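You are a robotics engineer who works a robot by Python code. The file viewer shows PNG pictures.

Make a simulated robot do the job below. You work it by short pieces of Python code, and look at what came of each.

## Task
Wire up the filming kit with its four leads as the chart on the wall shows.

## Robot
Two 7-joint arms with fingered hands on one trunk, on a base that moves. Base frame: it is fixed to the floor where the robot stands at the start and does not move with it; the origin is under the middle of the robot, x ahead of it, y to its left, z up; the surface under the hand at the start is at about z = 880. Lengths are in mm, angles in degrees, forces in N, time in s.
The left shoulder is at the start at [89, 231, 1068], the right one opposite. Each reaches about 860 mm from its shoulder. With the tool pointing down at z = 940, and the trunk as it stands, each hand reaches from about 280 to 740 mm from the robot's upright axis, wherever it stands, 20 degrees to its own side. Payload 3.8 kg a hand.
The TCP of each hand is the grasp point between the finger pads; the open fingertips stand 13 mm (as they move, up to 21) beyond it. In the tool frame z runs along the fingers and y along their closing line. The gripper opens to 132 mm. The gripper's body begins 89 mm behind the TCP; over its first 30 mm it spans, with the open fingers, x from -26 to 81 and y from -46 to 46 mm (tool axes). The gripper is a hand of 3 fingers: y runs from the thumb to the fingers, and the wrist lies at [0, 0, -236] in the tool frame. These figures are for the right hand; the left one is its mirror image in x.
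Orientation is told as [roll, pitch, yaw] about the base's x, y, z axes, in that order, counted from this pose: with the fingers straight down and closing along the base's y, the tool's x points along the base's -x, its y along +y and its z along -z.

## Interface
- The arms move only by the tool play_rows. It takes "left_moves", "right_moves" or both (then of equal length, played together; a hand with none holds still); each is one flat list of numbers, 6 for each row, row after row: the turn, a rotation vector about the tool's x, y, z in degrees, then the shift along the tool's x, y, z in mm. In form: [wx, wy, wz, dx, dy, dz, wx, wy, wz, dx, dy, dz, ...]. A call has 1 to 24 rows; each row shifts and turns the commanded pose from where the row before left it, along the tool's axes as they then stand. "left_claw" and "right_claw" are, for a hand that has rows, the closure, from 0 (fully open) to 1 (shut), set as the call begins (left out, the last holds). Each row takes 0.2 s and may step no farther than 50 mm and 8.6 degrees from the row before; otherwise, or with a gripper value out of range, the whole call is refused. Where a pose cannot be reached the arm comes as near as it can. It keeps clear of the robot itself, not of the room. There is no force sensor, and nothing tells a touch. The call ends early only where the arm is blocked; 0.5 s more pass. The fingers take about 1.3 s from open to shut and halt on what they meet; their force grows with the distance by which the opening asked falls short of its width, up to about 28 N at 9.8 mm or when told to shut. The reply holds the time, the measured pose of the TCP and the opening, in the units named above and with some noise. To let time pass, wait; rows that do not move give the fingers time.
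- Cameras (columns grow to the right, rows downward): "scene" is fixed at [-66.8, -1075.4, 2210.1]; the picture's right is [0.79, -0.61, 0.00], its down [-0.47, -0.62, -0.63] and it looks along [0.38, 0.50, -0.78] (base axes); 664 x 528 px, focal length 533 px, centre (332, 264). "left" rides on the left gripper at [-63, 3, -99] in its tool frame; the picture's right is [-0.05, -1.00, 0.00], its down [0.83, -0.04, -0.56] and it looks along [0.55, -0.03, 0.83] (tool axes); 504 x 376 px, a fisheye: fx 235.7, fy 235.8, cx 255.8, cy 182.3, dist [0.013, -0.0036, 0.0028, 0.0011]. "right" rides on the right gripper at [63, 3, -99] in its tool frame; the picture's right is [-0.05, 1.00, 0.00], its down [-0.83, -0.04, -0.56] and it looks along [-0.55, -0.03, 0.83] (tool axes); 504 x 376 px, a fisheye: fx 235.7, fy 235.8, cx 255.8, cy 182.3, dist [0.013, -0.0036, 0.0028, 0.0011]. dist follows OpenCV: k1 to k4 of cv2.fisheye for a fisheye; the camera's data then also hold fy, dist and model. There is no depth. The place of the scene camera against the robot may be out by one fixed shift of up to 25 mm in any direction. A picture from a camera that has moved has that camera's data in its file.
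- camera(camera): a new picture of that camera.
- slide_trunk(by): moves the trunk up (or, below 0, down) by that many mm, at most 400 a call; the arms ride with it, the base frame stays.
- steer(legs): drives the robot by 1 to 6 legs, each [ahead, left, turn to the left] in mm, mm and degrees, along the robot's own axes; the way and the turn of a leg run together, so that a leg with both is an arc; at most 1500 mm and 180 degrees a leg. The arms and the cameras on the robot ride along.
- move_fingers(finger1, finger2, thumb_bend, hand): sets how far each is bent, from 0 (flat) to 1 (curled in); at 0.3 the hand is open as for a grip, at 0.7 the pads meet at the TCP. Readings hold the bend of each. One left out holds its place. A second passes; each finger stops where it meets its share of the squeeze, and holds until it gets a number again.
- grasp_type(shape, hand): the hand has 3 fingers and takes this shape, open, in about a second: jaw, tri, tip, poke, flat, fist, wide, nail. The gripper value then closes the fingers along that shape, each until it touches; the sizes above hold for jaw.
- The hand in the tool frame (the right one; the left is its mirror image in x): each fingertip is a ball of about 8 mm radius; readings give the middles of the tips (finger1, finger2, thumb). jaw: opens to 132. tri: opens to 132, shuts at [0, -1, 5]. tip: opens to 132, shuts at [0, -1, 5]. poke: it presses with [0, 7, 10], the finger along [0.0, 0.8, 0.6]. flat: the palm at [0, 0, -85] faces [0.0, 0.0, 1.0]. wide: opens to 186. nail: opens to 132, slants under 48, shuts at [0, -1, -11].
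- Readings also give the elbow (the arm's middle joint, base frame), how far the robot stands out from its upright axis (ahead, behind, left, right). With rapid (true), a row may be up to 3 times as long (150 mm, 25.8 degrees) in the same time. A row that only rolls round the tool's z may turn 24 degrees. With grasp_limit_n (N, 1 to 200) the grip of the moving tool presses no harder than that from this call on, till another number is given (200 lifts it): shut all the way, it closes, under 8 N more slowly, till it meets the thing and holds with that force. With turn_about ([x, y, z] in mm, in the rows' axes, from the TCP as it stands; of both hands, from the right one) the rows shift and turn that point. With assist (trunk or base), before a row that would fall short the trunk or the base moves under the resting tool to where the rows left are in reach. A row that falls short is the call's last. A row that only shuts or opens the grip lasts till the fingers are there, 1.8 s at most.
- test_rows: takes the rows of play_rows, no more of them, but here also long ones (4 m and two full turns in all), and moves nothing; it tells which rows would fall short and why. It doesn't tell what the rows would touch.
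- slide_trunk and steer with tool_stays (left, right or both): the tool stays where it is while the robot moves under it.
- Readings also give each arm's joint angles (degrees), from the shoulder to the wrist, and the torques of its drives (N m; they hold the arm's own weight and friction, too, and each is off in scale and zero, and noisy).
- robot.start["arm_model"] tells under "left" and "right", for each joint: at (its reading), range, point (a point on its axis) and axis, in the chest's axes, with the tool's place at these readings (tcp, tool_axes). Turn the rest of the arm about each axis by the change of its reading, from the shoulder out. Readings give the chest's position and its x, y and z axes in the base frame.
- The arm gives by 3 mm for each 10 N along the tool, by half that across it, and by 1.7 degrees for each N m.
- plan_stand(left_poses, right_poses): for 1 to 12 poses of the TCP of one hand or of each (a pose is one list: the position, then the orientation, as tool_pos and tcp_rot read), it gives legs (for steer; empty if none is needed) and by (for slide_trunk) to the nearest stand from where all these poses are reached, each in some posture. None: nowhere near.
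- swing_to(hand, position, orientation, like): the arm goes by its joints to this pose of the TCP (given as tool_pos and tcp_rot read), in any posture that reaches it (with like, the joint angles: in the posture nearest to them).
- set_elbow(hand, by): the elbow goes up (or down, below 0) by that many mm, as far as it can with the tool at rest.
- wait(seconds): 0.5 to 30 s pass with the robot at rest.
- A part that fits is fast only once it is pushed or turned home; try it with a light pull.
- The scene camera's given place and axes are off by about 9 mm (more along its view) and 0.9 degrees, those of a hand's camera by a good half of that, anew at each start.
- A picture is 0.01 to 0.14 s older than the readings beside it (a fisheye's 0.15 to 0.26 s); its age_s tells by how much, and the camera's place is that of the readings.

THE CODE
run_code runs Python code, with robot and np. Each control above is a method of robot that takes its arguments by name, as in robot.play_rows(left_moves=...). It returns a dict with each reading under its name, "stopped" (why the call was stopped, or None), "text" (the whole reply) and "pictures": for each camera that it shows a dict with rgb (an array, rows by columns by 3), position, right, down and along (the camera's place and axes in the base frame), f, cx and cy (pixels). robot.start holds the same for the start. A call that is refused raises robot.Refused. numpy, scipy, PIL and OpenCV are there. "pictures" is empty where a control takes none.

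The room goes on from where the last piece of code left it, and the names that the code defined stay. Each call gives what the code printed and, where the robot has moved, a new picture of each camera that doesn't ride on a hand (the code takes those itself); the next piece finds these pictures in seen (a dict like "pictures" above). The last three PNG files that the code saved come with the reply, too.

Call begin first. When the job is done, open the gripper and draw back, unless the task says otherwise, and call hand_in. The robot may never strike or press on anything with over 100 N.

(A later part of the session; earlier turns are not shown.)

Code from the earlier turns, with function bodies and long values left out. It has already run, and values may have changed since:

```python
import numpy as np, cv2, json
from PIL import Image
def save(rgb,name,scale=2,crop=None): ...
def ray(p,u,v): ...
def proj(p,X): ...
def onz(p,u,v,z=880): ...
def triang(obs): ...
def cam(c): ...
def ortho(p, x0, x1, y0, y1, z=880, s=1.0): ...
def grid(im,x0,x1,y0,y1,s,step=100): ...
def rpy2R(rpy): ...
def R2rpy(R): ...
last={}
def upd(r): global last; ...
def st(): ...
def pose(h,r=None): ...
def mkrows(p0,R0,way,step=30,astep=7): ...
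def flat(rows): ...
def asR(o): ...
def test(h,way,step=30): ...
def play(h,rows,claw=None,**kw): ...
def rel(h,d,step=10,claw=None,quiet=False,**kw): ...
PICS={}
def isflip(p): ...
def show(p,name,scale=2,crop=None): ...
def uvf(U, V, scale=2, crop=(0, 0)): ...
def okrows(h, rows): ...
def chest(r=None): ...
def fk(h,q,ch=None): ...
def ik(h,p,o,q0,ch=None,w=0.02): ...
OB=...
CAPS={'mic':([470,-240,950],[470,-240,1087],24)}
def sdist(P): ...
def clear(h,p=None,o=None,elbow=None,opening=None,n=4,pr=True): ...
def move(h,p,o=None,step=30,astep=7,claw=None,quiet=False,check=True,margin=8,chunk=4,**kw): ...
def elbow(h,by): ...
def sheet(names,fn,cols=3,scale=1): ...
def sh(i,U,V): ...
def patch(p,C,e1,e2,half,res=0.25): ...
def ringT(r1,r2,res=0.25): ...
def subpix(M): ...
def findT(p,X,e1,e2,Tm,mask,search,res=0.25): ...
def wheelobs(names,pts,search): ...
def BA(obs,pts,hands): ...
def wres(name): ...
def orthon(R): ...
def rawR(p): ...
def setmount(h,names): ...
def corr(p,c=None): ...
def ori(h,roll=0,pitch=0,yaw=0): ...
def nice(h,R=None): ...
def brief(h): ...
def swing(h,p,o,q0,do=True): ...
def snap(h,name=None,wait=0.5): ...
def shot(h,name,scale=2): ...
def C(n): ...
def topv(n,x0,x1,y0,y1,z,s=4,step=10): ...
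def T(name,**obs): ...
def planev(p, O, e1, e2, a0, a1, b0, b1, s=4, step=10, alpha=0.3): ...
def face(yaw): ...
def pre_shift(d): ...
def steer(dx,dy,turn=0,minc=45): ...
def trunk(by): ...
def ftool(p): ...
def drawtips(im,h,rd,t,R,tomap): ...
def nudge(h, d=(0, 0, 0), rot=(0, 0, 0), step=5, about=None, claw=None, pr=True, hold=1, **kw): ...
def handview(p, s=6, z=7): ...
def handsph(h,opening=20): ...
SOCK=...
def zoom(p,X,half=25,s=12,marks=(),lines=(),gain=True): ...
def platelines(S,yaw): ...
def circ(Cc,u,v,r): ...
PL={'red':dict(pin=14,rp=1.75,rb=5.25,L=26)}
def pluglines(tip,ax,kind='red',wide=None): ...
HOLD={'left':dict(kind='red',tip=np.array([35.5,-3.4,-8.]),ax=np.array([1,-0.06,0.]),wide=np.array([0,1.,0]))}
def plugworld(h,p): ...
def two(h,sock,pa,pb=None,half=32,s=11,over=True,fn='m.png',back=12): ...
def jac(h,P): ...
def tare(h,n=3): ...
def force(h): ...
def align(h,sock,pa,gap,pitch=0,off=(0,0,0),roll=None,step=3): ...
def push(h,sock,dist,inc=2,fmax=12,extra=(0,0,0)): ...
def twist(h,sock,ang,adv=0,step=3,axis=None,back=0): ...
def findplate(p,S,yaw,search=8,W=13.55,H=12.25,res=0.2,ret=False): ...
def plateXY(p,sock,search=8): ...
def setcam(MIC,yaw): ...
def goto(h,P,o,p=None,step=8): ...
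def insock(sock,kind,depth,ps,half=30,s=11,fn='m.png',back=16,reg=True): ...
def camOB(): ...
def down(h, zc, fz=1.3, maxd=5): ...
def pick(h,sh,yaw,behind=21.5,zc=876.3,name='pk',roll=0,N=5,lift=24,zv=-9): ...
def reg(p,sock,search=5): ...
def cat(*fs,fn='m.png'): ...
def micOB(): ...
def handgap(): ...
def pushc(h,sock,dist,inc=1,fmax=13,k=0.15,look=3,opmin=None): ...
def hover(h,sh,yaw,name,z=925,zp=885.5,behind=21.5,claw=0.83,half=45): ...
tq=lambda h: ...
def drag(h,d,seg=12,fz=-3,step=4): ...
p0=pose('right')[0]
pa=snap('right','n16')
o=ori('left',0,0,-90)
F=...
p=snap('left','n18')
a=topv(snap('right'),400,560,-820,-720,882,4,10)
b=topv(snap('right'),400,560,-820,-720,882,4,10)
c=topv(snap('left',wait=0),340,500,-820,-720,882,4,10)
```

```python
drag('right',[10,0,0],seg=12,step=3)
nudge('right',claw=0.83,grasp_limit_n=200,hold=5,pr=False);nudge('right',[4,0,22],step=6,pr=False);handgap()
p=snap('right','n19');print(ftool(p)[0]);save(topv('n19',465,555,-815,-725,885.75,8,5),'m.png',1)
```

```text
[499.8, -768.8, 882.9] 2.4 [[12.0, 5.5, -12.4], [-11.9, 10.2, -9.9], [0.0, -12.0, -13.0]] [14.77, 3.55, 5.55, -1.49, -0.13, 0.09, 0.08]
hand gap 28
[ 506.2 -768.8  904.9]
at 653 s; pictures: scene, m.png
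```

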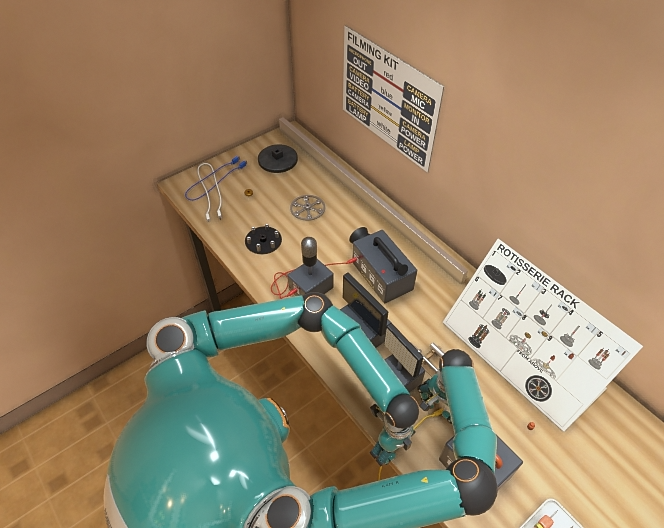

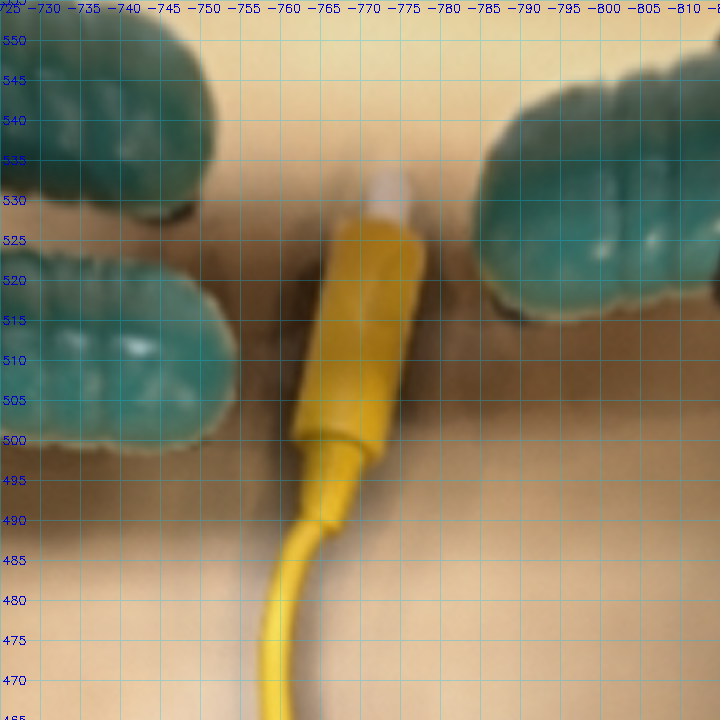

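```python
pick('right',[523.7,-772.3],-11.8,behind=15.5,lift=3)
a=np.asarray(Image.open('m.png'))[:,-490:]
print(last['right_opening'],last['right_fingertips'])
if last['right_opening']>6:
    nudge('left',[0,0,12],step=3,pr=False)
    pa=snap('right','n20',1);print(last['right_opening'],last['right_fingertips'])
    move('left',[330,-640,1000],ori('left',0,0,-80),step=25)
    pb=snap('right','n21',5);print(last['right_opening'],last['right_fingertips'])
    save(np.hstack([a,handview(pa,7,-9),handview(pb,7,-9)]),'m.png',1)
```

```text
clear [(11, ('fing', 'shaft')), (15, ('tip', 'shaft'))]
touch [509.2, -768.9, 877.3] [ 0.7 -0.2 -2.8]
8.3 [[11.9, 11.5, -11.4], [-12.6, 11.3, -10.4], [-0.5, -14.2, -13.1]]
7.4 [[11.9, 11.5, -11.4], [-12.6, 9.5, -10.4], [0.1, -14.3, -11.7]]
7.4 [[11.9, 11.5, -11.4], [-12.6, 9.5, -10.4], [0.1, -14.3, -11.7]]
7.4 [[11.9, 11.5, -11.4], [-12.6, 9.5, -10.4], [0.1, -14.3, -11.7]]
left pos [329.9, -638.0, 1001.3] ori [  0.1  -0.2 -80.1] open 5.4 q [120.1, 33.9, -73.0, 106.5, 104.6, -89.5, -71.2] elb [350.8, -339.2, 1231.1] t 667.2
 clear [(68, ('fing', 'lamppanel')), (85, ('body', 'lamppanel')), (86, ('fing', 'lampbase'))]
7.4 [[11.9, 11.5, -11.4], [-12.6, 9.5, -10.4], [0.1, -14.3, -11.7]]
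at 672 s; pictures: scene, m.png
```

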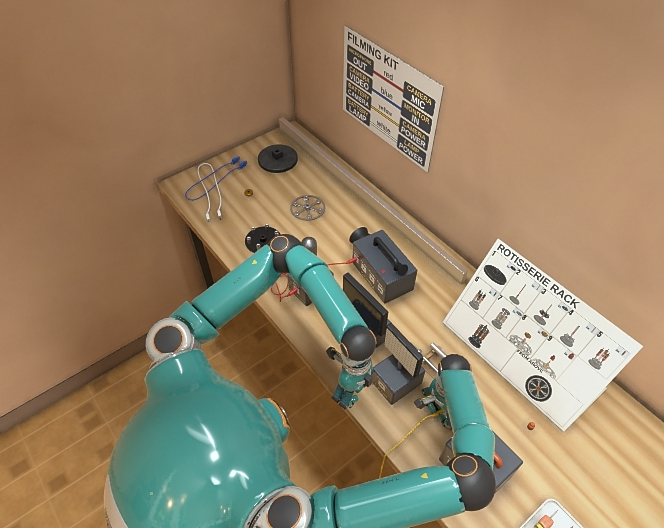

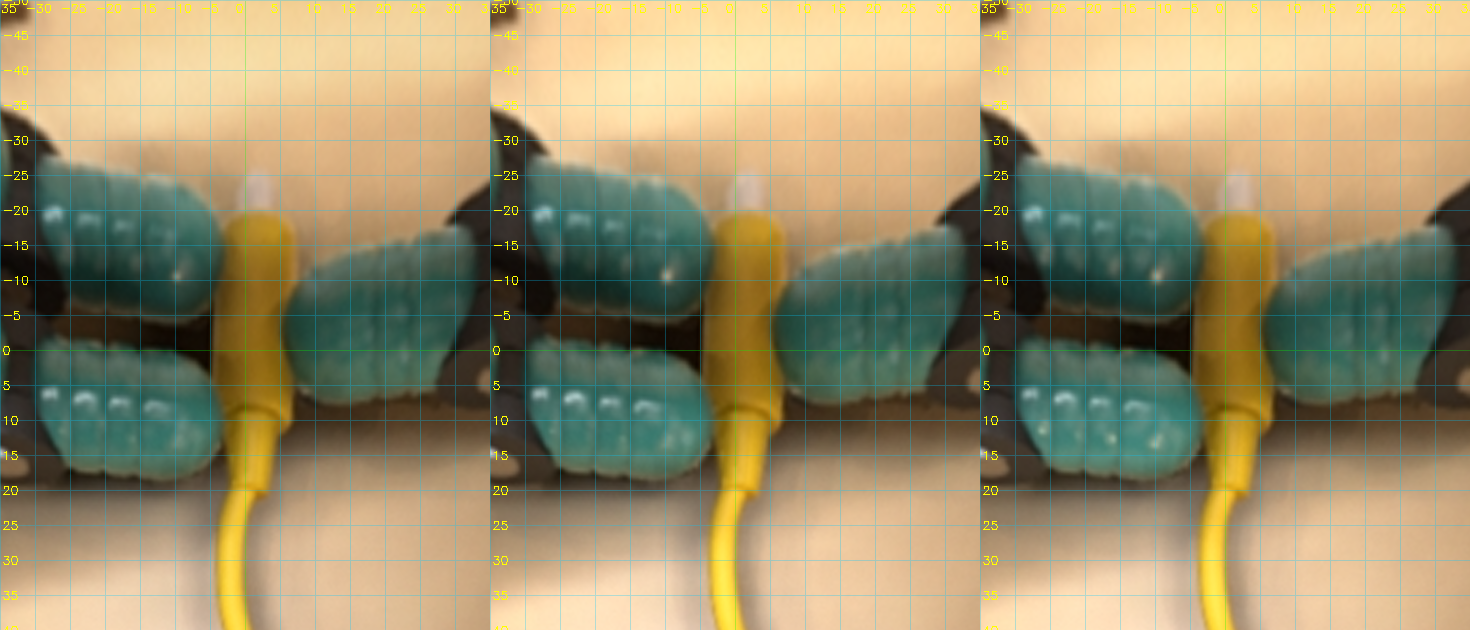

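```python
HOLD['right']=dict(kind='yellow',tip=np.array([-24.6,-1.9,-8.6]),ax=np.array([-1,-0.025,0.]),wide=np.array([0,1.,0]))
move('right',[480,-769,882],ori('right',0,0,0),step=8,quiet=True)
move('right',[390,-772,882],ori('right',0,0,0),step=10,quiet=True);print(last['right_opening'])
move('right',[390,-888,882],ori('right',0,0,2),step=10);
p=snap('right','n22');print(last['right_opening'],last['right_fingertips'])
if last['right_opening']>6.5:
    move('right',[392,-889,917.5],ori('right',0,0,2),step=8)
    p=snap('right','n23');reg(p,'BCAM');two('right','BCAM',p,None,half=30,s=11)
```

```text
7.5
Traceback (most recent call last):
  File "code97", line 5, in <module>
    move('right',[390,-888,882],ori('right',0,0,2),step=10);
    ~~~~^^^^^^^^^^^^^^^^^^^^^^^^^^^^^^^^^^^^^^^^^^^^^^^^^^^
  File "code15", line 13, in move
    if b[0][0]<margin: raise RuntimeError('hand too near at t=%.1f %s'%(t,b))
                       ^^^^^^^^^^^^^^^^^^^^^^^^^^^^^^^^^^^^^^^^^^^^^^^^^^^^^^
RuntimeError: hand too near at t=0.5 [(7, ('body', 'battery')), (14, ('hbox', 'battery')), (23, ('fing', 'battery')), (24, ('tip', 'battery'))]
at 677 s; pictures: scene
```

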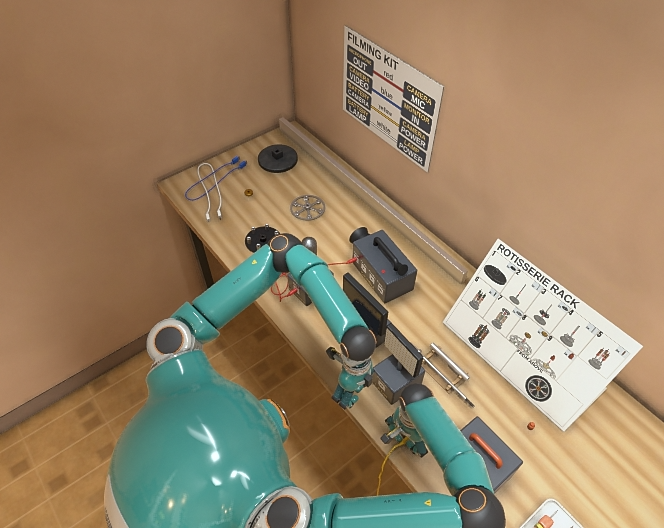

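```python
move('right',[388,-800,905],ori('right',0,0,1),step=8,quiet=True)
move('right',[391,-889,917.5],ori('right',0,0,2),step=10)
p=snap('right','n23');print(last['right_opening'],last['right_fingertips']);reg(p,'BCAM');two('right','BCAM',p,None,half=30,s=11)
```

```text
right pos [392.0, -889.2, 917.3] ori [-0.1  0.   2. ] open 3.6 q [123.9, 89.1, -110.5, 119.8, 101.6, -69.9, -41.8] elb [188.3, -1089.9, 1249.9] t 681.9
 clear [(12, ('fing', 'battery')), (12, ('tip', 'battery')), (25, ('body', 'battery'))]
3.6 [[11.8, 5.9, -11.6], [-11.7, 9.4, -10.8], [0.1, -13.5, -10.9]]
BCAM shift [0.4 0.8] score 5.6 [ 423.  -890.4  925.9]
tip [ 416.6 -890.6  925.5] ax [1.0, 0.009, 0.0]
at 682 s; pictures: scene, m.png
```

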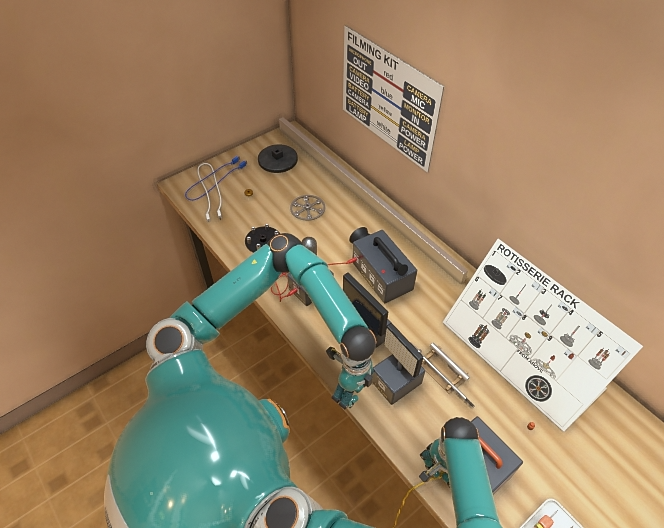

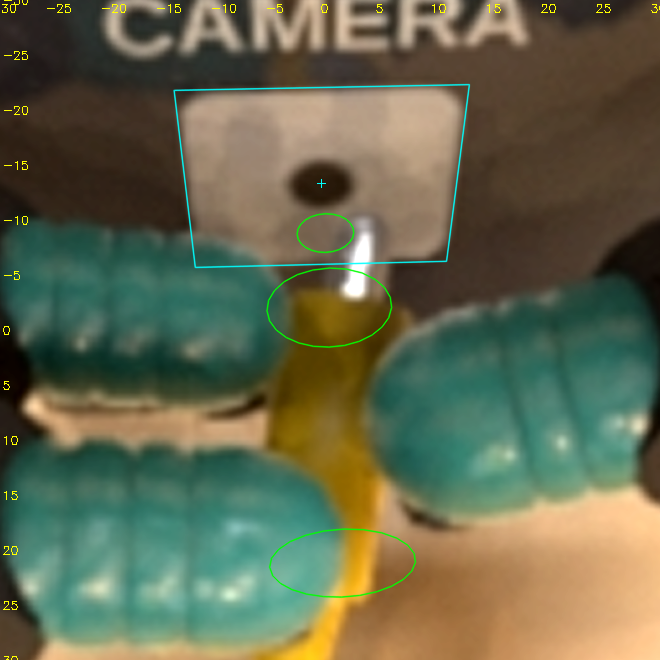

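```python
R=pose('right')[1];t=ftool(p)[0];print(t)
ds=[[-8,0,-8],[-8,0,-12],[-3,0,-8],[0,0,-(t[2]-28-884)],[0,0,0]]
play('right',[[0,0,0]+list(R.T@np.array(d,float)) for d in ds])
p=snap('right','n24');print(last['right_tool_pos'],last['right_opening'],last['right_fingertips'],last['right_joint torques'],PICS['n23']['rd']['right_joint torques']);clear('right')
save(handview(p,7,-9),'m.png',1)
```

```text
[ 391.9 -889.5  916.9]
[373.1, -890.1, 885.1] 3.2 [[12.3, 5.4, -13.2], [-12.4, 10.0, -9.6], [0.5, -12.6, -11.6]] [9.16, 1.42, 4.63, -0.04, 0.01, -0.1, 0.06] [10.26, 0.19, 5.66, -0.63, -0.07, 0.01, 0.1]
 clear [(7, ('hbox', 'battery')), (24, ('body', 'battery')), (30, ('fing', 'battery')), (31, ('tip', 'battery'))]
at 687 s; pictures: scene, m.png
```

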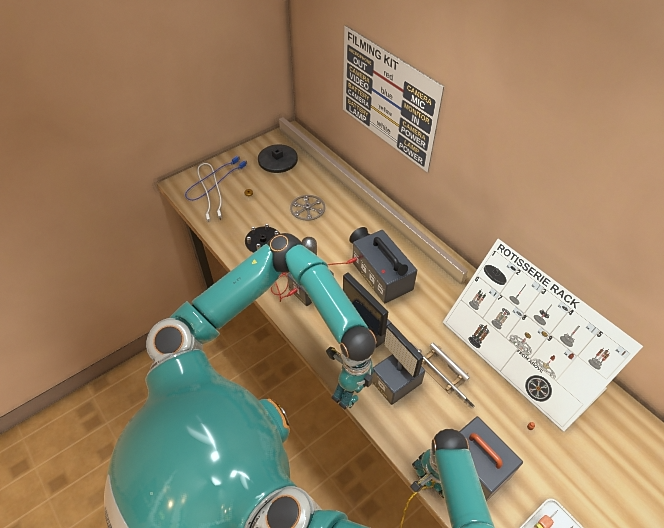

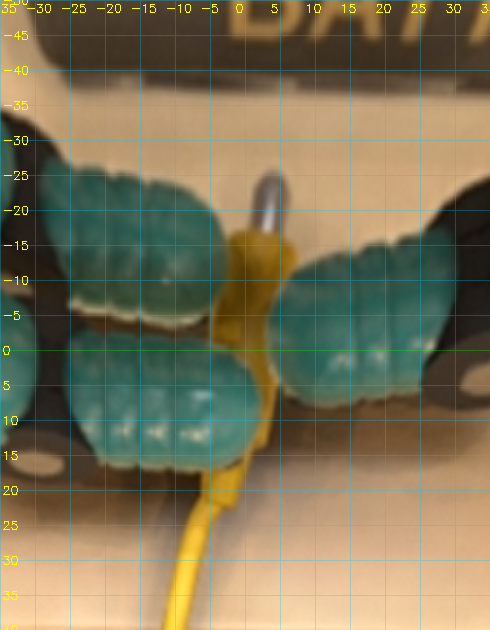

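```python
nudge('right',[0,0,-0.7],pr=False)
drag('right',[3,60,0],seg=30);pa=snap('right')
drag('right',[4,61,0],seg=30);pb=snap('right');handgap()
if last['right_opening']>1.5:
    drag('right',[60,0,0],seg=30);drag('right',[65,0,0],seg=33)
pc=snap('right');clear('right')
save(np.hstack([handview(p_,7,-9) for p_ in(pa,pb,pc)]),'m.png',1)
```

```text
[376.3, -828.5, 882.8] 0.0 [[12.0, 2.9, -12.4], [-12.1, 2.3, -12.2], [0.4, -6.6, -14.4]] [11.19, 2.09, 5.62, -0.58, 0.06, -0.04, 0.08]
[380.3, -767.9, 883.2] 0.0 [[12.0, 2.9, -12.4], [-12.1, 2.3, -12.2], [0.4, -6.6, -14.4]] [12.62, 2.29, 5.76, -0.18, 0.08, -0.12, 0.13]
hand gap 43
 clear [(42, ('fing', 'lampbase')), (45, ('fing', 'battery')), (54, ('body', 'battery')), (57, ('forearm', 'lamppanel'))]
at 700 s; pictures: scene, m.png
```

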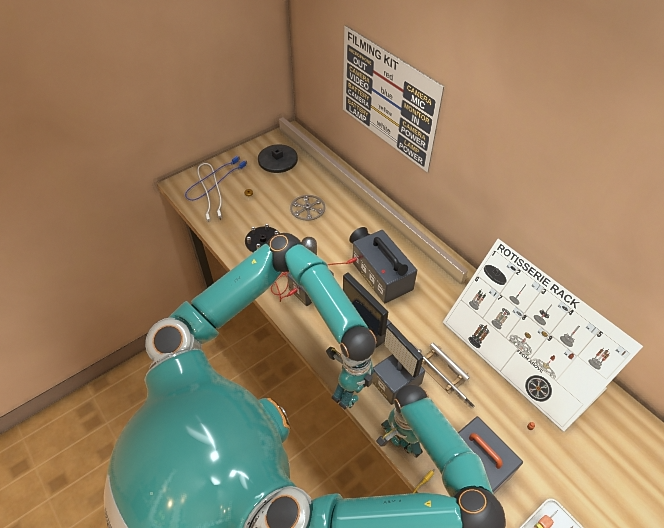

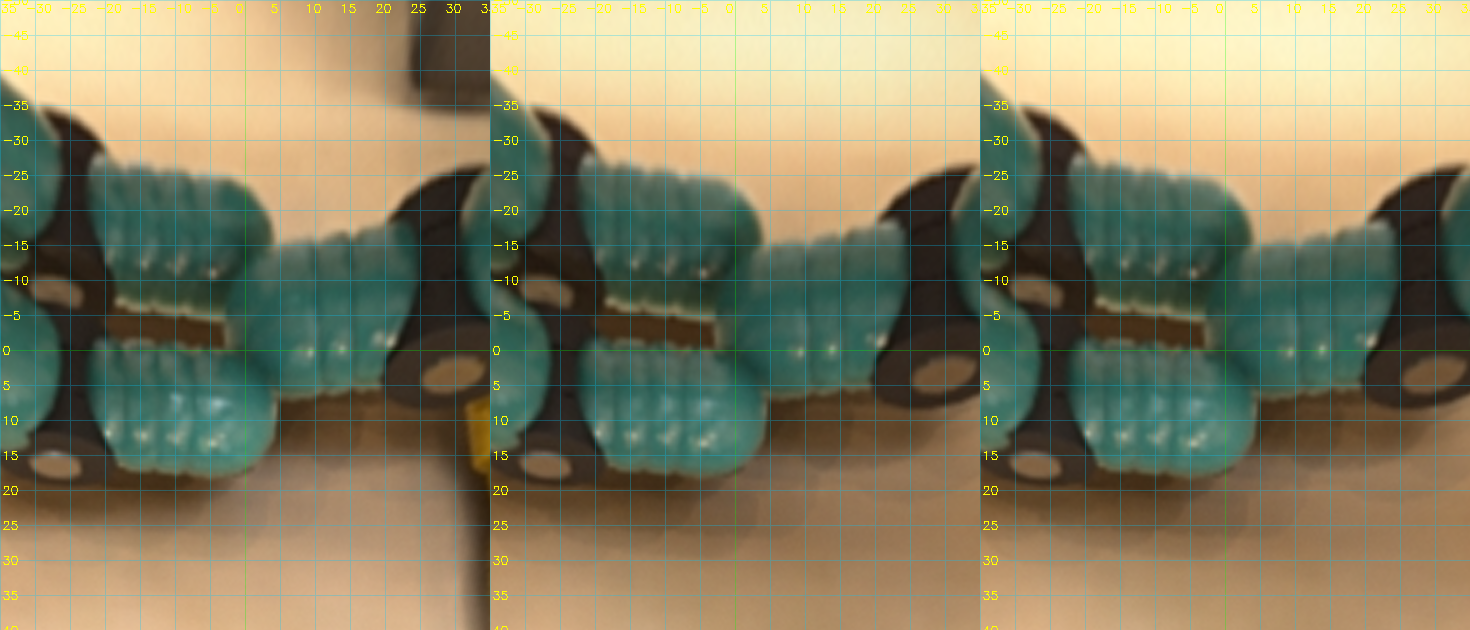

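```python
r=robot.camera(camera='right'); pr_=r['pictures']['right']
l=robot.camera(camera='left'); pl_=l['pictures']['left']
print(r['text'][:1500])
from PIL import Image
Image.fromarray(pr_['rgb']).resize((1008,752),Image.LANCZOS).rotate(180).save('a.png')
Image.fromarray(pl_['rgb']).resize((1008,752),Image.LANCZOS).rotate(180).save('b.png')
s=robot.camera(camera='scene')['pictures']['scene']
Image.fromarray(s['rgb']).resize((1328,1056),Image.LANCZOS).save('c.png')
```

```text
save (rgb, name, scale=2, crop=None)
ray (p, u, v)
proj (p, X)
onz (p, u, v, z=880)
triang (obs)
cam (c)
ortho (p, x0, x1, y0, y1, z=880, s=1.0)
grid (im, x0, x1, y0, y1, s, step=100)
rpy2R (rpy)
R2rpy (R)
upd (r)
st ()
pose (h, r=None)
mkrows (p0, R0, way, step=30, astep=7)
flat (rows)
asR (o)
test (h, way, step=30)
brief (h)
play (h, rows, claw=None, **kw)
rel (h, d, step=10, claw=None, quiet=False, **kw)
shot (h, name, scale=2)
isflip (p)
show (p, name, scale=2, crop=None)
uvf (U, V, scale=2, crop=(0, 0))
T (name, **obs)
okrows (h, rows)
chest (r=None)
fk (h, q, ch=None)
ik (h, p, o, q0, ch=None, w=0.02)
swing (h, p, o, q0, do=True)
sdist (P)
handsph (h, opening=20)
clear (h, p=None, o=None, elbow=None, opening=None, n=4, pr=True)
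elbow (h, by)
sheet (names, fn, cols=3, scale=1)
sh (i, U, V)
patch (p, C, e1, e2, half, res=0.25)
corr (p, c=None)
ringT (r1, r2, res=0.25)
subpix (M)
findT (p, X, e1, e2, Tm, mask, search, res=0.25)
wheelobs (names, pts, search)
BA (obs, pts, hands)
snap (h, name=None, wait=0.5)
wres (name)
orthon (R)
rawR (p)
setmount (h, names)
ori (h, roll=0, pitch=0, yaw=0)
nice (h, R=None)
C (n)
topv (n, x0, x1, y0, y1, z, s=4, step=10)
planev (p, O, e1, e2, a0, a1, b0, b1, s=4, step=10, alpha=0.3)
face (yaw)
pre_shift (d)
steer (dx, dy, turn=0, minc=45)
trunk (by)
ftool (p)
drawtips (im, h, rd, t, R, tomap)
nudge (h, d=(0, 0, 0), rot=(0, 0, 0), step=5, about=None, claw=None, pr=True, hold=1, **kw)
zoom (p, X, half=25, s=12, marks=(), lines=(), gain=True)
handview (p, s=6, z=7)
platelines (S, yaw)
circ (Cc, u, v, r)
pluglines (tip, ax, kind='red', wide=None)
plugworld (h, p)
two (h, sock, pa, pb=None, half=32, s=11, over=True, fn='m.png', back=12)
jac (h, P)
tare (h, n=3)
force (h)
align (h, sock, pa, gap, pitch=0, off=(0, 0, 0), roll=None, step=3)
push (h, sock, dist, inc=2, fmax=12, extra=(0, 0, 0))
insock (sock, kind, depth, ps, half=30, s=11, fn='m.png', back=16, reg=True)
twist (h, sock, ang, adv=0, step=3, axis=None, back=0)
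findplate (p, S, yaw, search=8, W=13.55, H=12.25, res=0.2, ret=False)
plateXY (p, sock, search=8)
setcam (MIC, yaw)
goto (h, P, o, p=None, step=8)
camOB ()
down (h, zc, fz=1.3, maxd=5)
pick (h, sh, yaw, behind=21.5, zc=876.3, name='pk', roll=0, N=5, lift=24, zv=-9)
reg (p, sock, search=5)
cat (*fs, fn='m.png')
pushc (h, sock, dist, inc=1, fmax=13, k=0.15, look=3, opmin=None)
micOB ()
handgap ()
hover (h, sh, yaw, name, z=925, zp=885.5, behind=21.5, claw=0.83, half=45)
tq (h)
drag (h, d, seg=12, fz=-3, step=4)
taken
at 700 s; pictures: a.png, b.png, c.png
```

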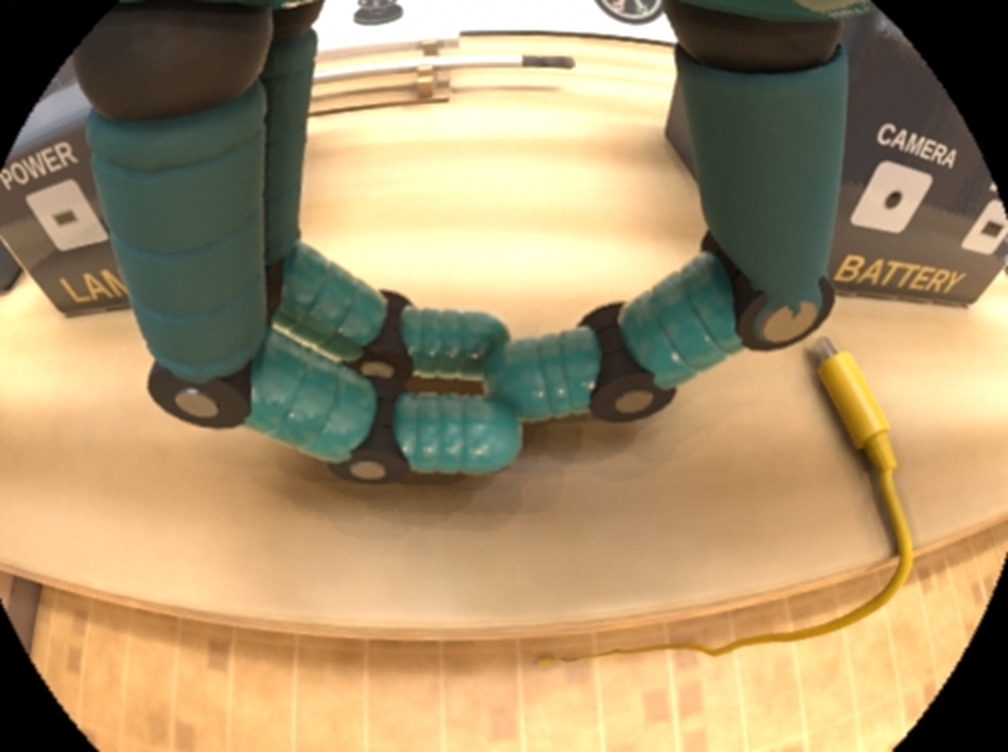

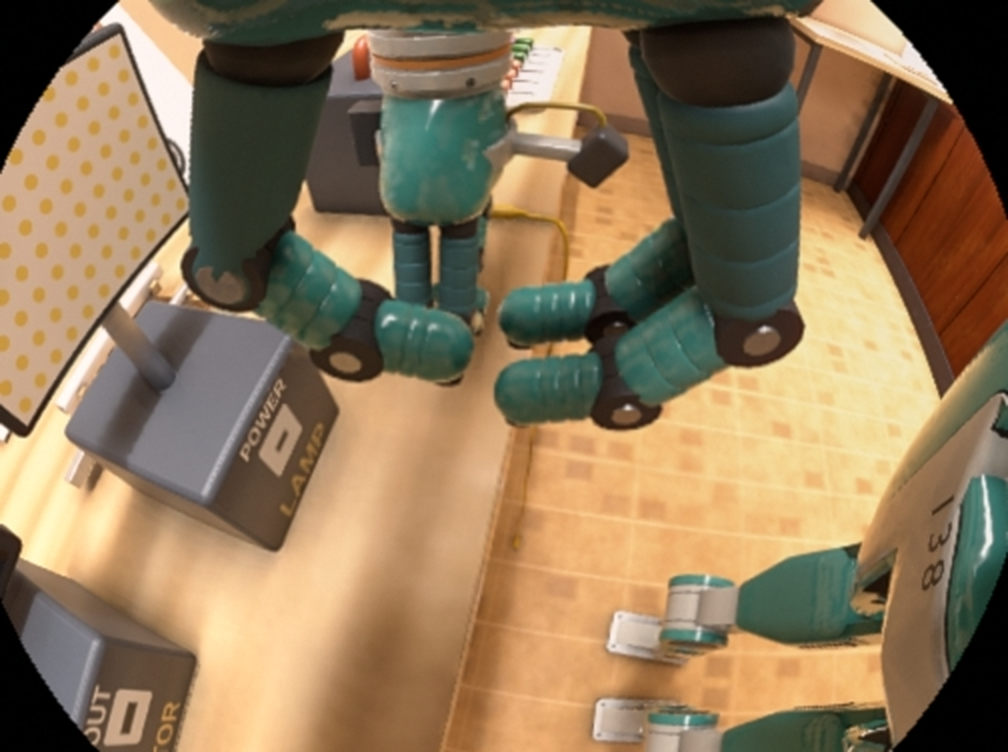

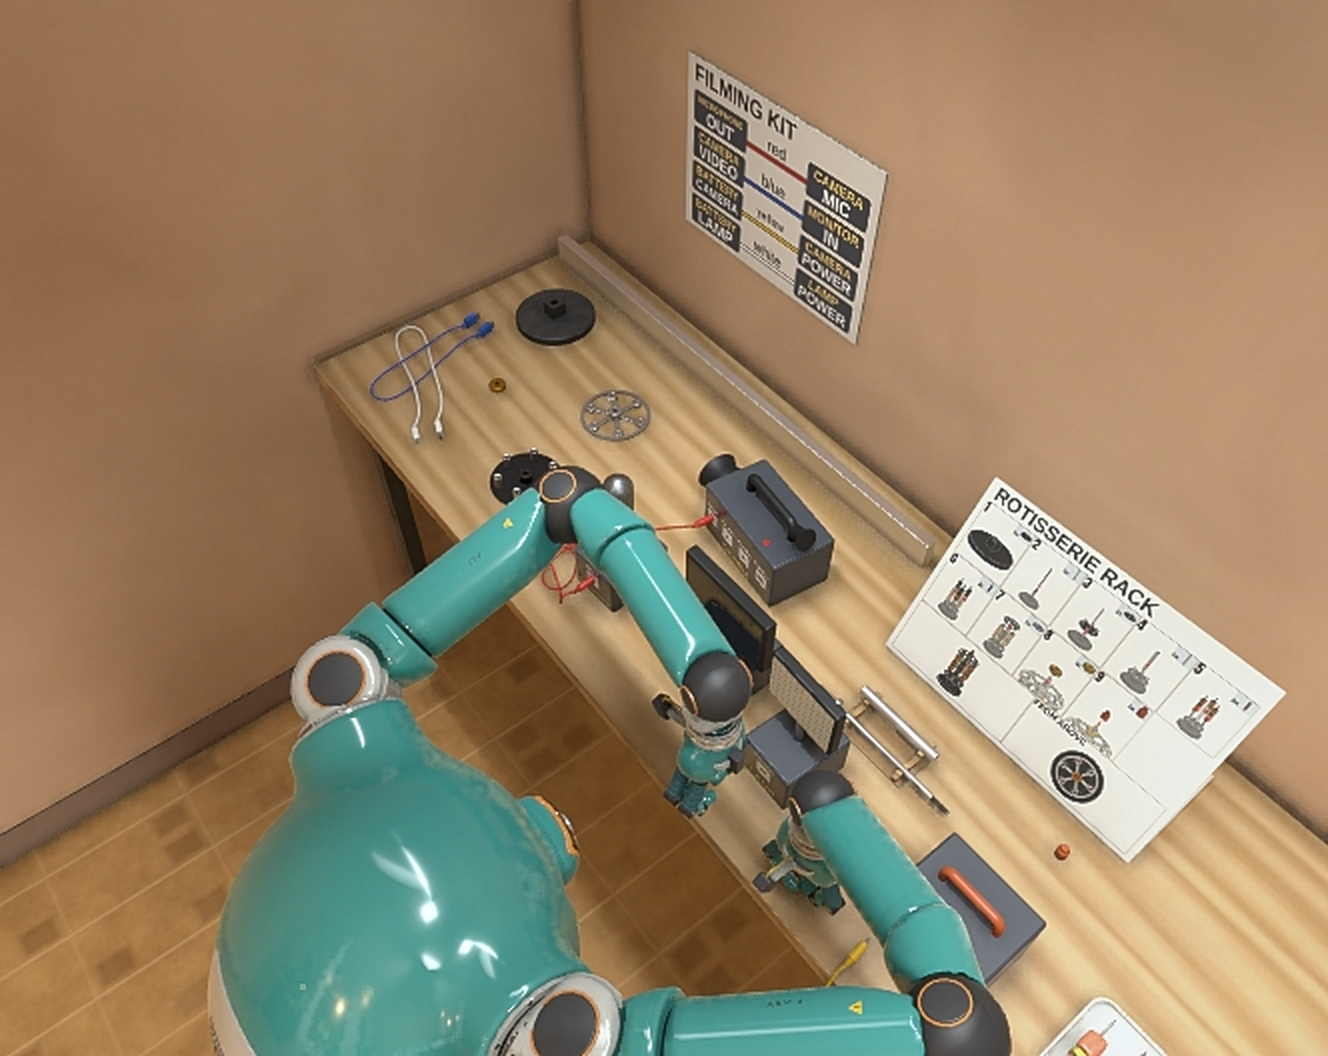

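```python
import dis
snap('right','y1',0.5)
snap('right','y2',0.5)
for n in ('y1','y2'):
    im=topv(n,290,450,-940,-760,885.5,s=4,step=10)
    print(type(im))
    try: im.save(n+'.png')
    except Exception as e: print(e)
print(pose('right'),nice('right'))
print(SOCK); print(PL); print(HOLD)
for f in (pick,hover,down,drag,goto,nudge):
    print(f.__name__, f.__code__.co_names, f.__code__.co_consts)
```

```text
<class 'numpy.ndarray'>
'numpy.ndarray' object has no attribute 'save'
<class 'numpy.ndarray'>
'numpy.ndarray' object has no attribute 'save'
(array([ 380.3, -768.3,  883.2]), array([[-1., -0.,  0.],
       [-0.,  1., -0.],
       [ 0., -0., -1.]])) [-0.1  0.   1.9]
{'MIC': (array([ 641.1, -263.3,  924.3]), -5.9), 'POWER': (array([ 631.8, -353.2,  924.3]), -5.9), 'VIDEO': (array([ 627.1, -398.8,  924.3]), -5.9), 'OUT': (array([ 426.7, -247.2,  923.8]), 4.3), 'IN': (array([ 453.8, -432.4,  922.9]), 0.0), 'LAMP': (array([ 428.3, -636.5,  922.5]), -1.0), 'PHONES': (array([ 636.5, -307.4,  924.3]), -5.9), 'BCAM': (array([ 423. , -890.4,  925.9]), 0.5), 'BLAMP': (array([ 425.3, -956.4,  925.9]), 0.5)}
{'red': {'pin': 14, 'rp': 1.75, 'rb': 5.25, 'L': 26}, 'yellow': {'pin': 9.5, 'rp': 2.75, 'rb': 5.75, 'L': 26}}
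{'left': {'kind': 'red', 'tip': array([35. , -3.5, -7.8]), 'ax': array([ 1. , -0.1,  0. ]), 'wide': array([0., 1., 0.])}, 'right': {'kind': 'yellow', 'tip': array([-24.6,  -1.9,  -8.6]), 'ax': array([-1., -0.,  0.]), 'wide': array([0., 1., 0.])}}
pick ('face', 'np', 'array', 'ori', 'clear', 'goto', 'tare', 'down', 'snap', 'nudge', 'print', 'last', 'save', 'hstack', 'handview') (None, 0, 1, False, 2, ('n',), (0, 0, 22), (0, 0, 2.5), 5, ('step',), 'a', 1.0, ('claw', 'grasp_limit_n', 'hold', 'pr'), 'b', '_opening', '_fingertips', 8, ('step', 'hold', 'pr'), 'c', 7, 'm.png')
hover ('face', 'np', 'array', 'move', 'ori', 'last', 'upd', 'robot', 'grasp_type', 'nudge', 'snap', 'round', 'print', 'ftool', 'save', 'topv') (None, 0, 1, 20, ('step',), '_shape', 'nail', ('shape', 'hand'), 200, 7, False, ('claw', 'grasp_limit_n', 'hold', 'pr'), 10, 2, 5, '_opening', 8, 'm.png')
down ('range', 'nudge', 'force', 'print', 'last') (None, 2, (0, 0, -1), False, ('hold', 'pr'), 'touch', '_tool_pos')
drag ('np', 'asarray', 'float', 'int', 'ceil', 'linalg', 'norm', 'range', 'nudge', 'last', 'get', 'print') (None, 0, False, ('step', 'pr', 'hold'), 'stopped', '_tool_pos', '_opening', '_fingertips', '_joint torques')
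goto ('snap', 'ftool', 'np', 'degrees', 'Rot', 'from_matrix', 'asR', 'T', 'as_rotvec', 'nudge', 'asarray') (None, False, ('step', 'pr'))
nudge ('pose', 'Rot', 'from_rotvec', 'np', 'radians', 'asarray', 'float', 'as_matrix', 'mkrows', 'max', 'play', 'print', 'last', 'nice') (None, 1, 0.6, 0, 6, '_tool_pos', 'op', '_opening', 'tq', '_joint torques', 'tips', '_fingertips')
at 701 s; pictures: scene
```

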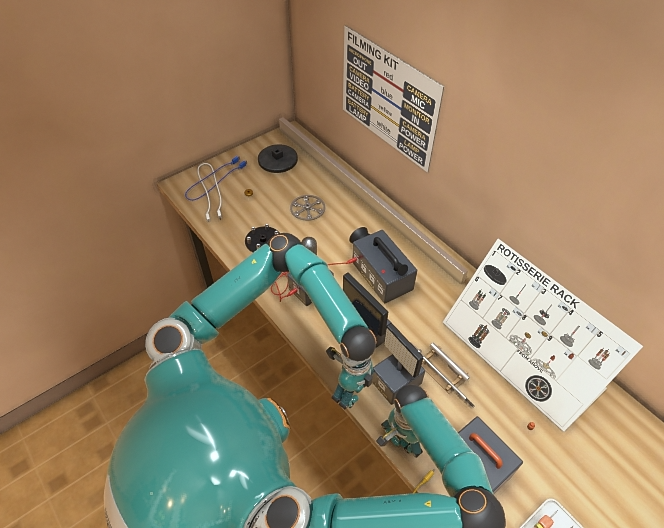

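```python
a=topv('y1',290,450,-940,-790,885.5,s=4,step=10); b=topv('y2',290,450,-940,-790,885.5,s=4,step=10)
save(np.hstack([a,b]),'m.png',1)
print(OB); print(CAPS)
```

```text
{'micbase': ([np.float64(481.0465897771188), np.float64(-244.01365938796513), 916], [55, 44.5, 36.5], 4.3), 'cam': ([np.float64(688.1353678995497), np.float64(-338.27168231640894), 928], [54, 92, 48], -5.9), 'camhandle': ([np.float64(691.1748198512746), np.float64(-342.90867830876823), 996], [10, 66, 22], -5.9), 'lens': ([700, -218, 926], [37, 27, 37], -6), 'monbase': ([507.5, -460, 916], [53.5, 64, 35], 0), 'screen': ([508, -460.5, 1023.5], [9, 80.5, 50.5], 0), 'lampbase': ([482, -637, 916], [54, 44, 36], -1), 'lamppanel': ([483, -640, 1045], [24, 62, 50], 0), 'battery': ([479, -923, 934], [55, 68, 54], 0.5), 'bathandle': ([478, -923, 1005], [9, 48, 22], 0.5), 'disc': ([470, 5, 900], [55, 55, 25], 0), 'blackbase': ([735, 315, 900], [78, 78, 25], 0), 'wallL': ([500, 540, 1200], [1500, 50, 1200], 0), 'wallB': ([990, -500, 1200], [50, 2000, 1200], 0), 'board': ([800, -800, 980], [90, 230, 130], 0), 'rail': ([870, 0, 905], [20, 520, 30], 0), 'finder': ([np.float64(685.9687479104017), np.float64(-412.7434605805449), 1003], [22, 22, 24], -5.9), 'tray': ([470, -1200, 890], [110, 120, 22], 0), 'shaft': ([595, -690, 892], [45, 130, 14], 0)}
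{'mic': ([np.float64(481.0465897771188), np.float64(-244.01365938796513), 950], [np.float64(481.0465897771188), np.float64(-244.01365938796513), 1087], 24)}
at 701 s; pictures: m.png
```

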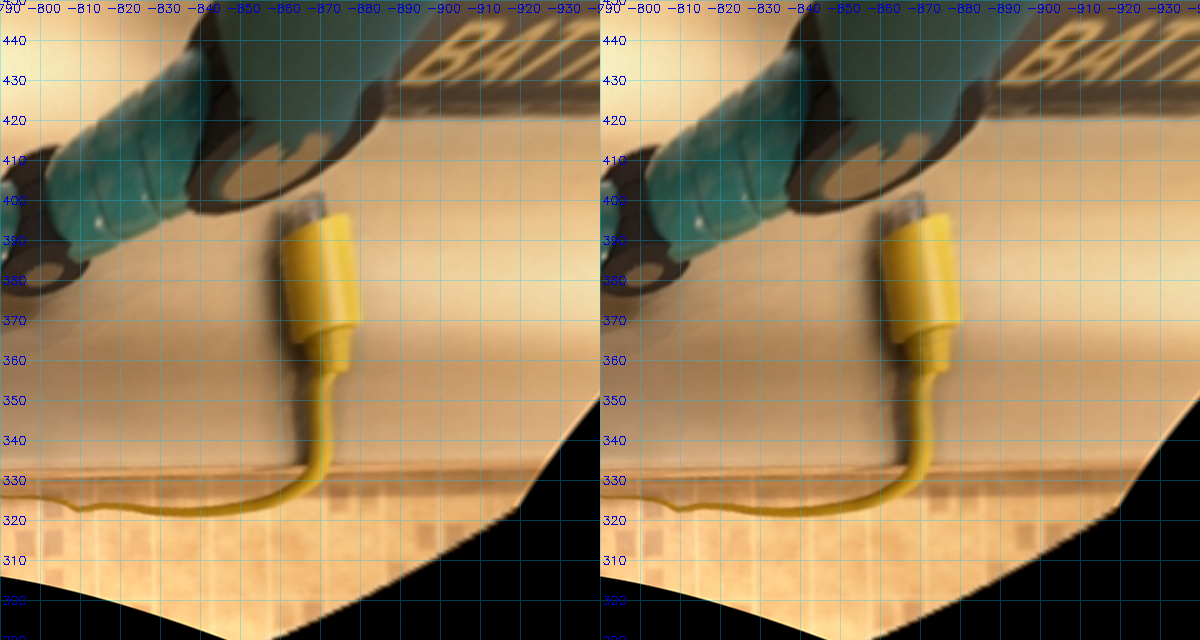

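```python
nudge('right',(0,0,42),step=14,claw=0.83,grasp_limit_n=200)
hover('right',(393,-868.5),4,'y3',z=925,behind=20)
print(last['right_opening'] if 'right_opening' in last else last.keys())
```

```text
right [378.6, -767.9, 925.8] [-0.1  0.   1.9] op 20.3 tq [12.13, 1.42, 5.49, -0.99, 0.07, -0.04, 0.08] tips [[12.0, 18.8, -10.9], [-11.5, 18.7, -11.0], [-0.6, -20.2, -11.9]]
right pos [374.0, -871.0, 924.6] ori [ 0.1 -0.3  4. ] open 20.3 q [119.6, 88.7, -105.3, 124.0, 100.2, -70.9, -38.6] elb [186.3, -1086.1, 1255.6] t 704.2
 clear [(31, ('tip', 'battery')), (37, ('fing', 'battery')), (42, ('body', 'battery'))]
[ 373.9 -870.3  924.9] 20.3
20.3
at 706 s; pictures: scene, m.png
```

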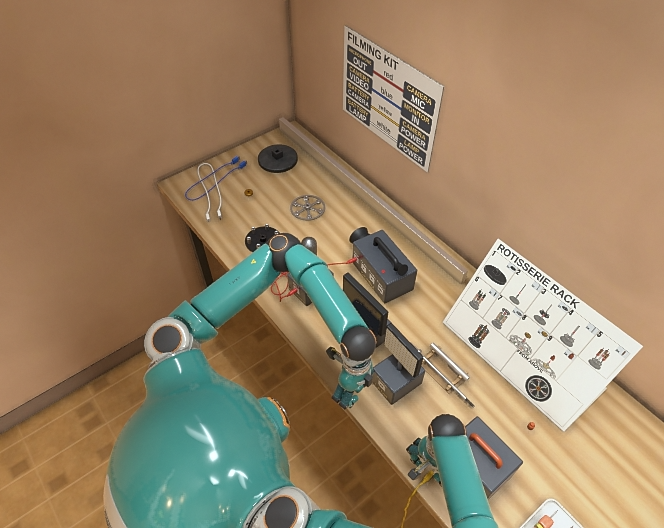

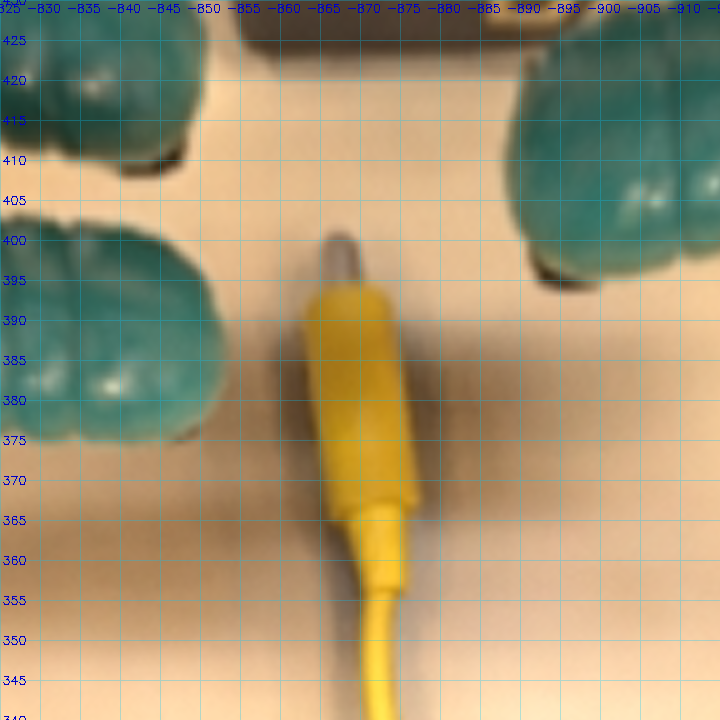

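```python
yaw=7.5
u=np.array([np.cos(np.radians(yaw)),np.sin(np.radians(yaw))])
c=np.array([391,-868.2])-18.5*u
goto('right',[c[0],c[1],898.3],ori('right',0,0,yaw))
tare('right')
goto('right',[c[0],c[1],878.8],ori('right',0,0,yaw),step=5)
down('right',876.3)
pa=snap('right','ya')
nudge('right',claw=1.0,grasp_limit_n=6,hold=6)
pb=snap('right','yb')
print(force('right'))
save(np.hstack([handview(pa,7,-9),handview(pb,7,-9)]),'m.png',1)
```

```text
touch [371.0, -868.6, 877.0] [ 0.1  0.  -2.3]
right [370.9, -868.5, 876.9] [-0.2  0.1  7.7] op 6.8 tq [9.8, 1.31, 5.04, 0.06, -0.06, -0.12, 0.12] tips [[11.4, 10.7, -11.8], [-12.2, 11.3, -11.0], [0.2, -13.0, -11.3]]
[ 0.1 -0.1 -1.7]
at 717 s; pictures: scene, m.png
```

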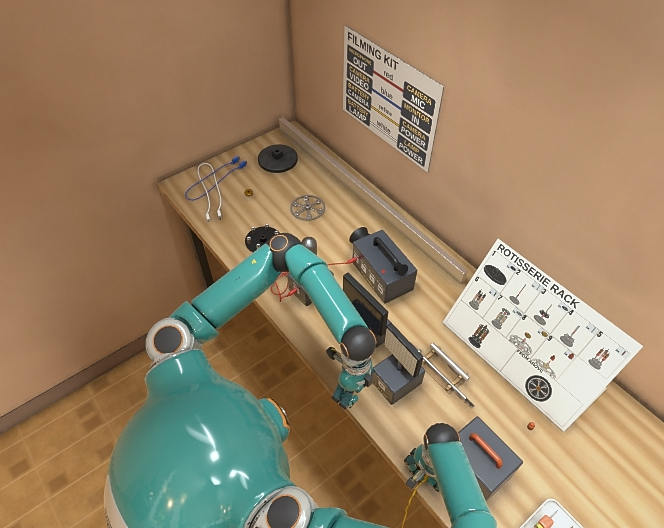

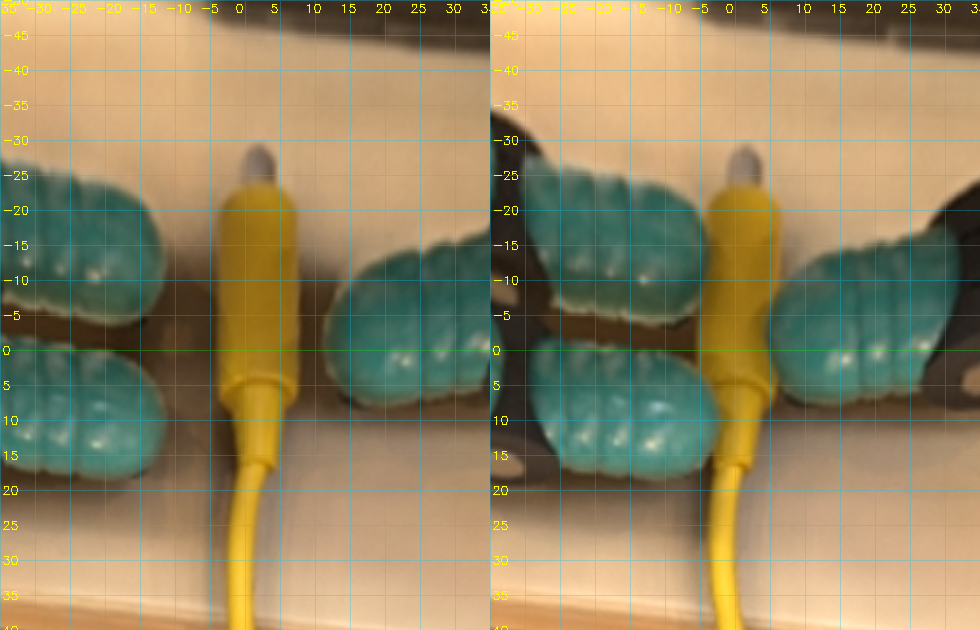

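```python
BENCH=([633,-770,863],[300,1400,17],1.0)
print(pose('left')[0],nice('left'),last['left_joint angles'] if 'left_joint angles' in last else [k for k in last.keys()])
Rc=ori('left',0,-60,-45)
print(Rc if not hasattr(Rc,'shape') else Rc.round(2))
way=[([240,-640,990],ori('left',0,-10,-70)),([235,-740,850],ori('left',0,-45,-50)),([245,-790,770],Rc),([355,-899,718],Rc)]
for i in range(1,5):
    try:
        t=test('left',way[:i]); print(i,t if isinstance(t,str) else t['text'][:600] if t else t)
    except Exception as e: print(i,e)
```

```text
[ 329.8 -638.2 1001.4] [  0.    0.  -80.3] [121.1, 34.1, -74.1, 106.3, 105.4, -88.7, -71.6]
[[ 0.3 -0.7  0.6]
 [-0.3 -0.7 -0.6]
 [ 0.9  0.  -0.5]]
1 every row is in reach
left fingertips at the last pose, as now bent (base frame): [[226.0, -632.0, 999.0], [234.0, -654.0, 1003.0], [251.0, -635.0, 1002.0]]
2 left hand would fall short: row 2 (row 2: the arm would meet the robot's body; short by 78.0 mm and 18.0 degrees; the last pose is in reach with the trunk moved by -300.0 mm; with assist the robot looks for a place from which the rows are in reach)
left fingertips at the last pose, as now bent (base frame): [[217.0, -736.0, 849.0], [228.0, -748.0, 866.0], [239.0, -727.0, 859.0]]
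3 left hand would fall short: row 2, 3 (row 2: the arm would meet the robot's body; short by 78.0 mm and 18.0 degrees; the last pose is in reach with the trunk moved by 50.0 mm; with assist the robot looks for a place from which the rows are in reach)
left fingertips at the last pose, as now bent (base frame): [[228.0, -788.0, 765.0], [236.0, -796.0, 786.0], [247.0, -776.0, 776.0]]
4 left hand would fall short: row 2, 3, 4 (row 2: the arm would meet the robot's body; short by 78.0 mm and 18.0 degrees; another posture of the arm reaches the last pose; with assist the robot looks for a place from which the rows are in reach)
left fingertips at the last pose, as now bent (base frame): [[338.0, -897.0, 714.0], [346.0, -905.0, 735.0], [357.0, -885.0, 725.0]]
at 717 s; pictures: scene
```

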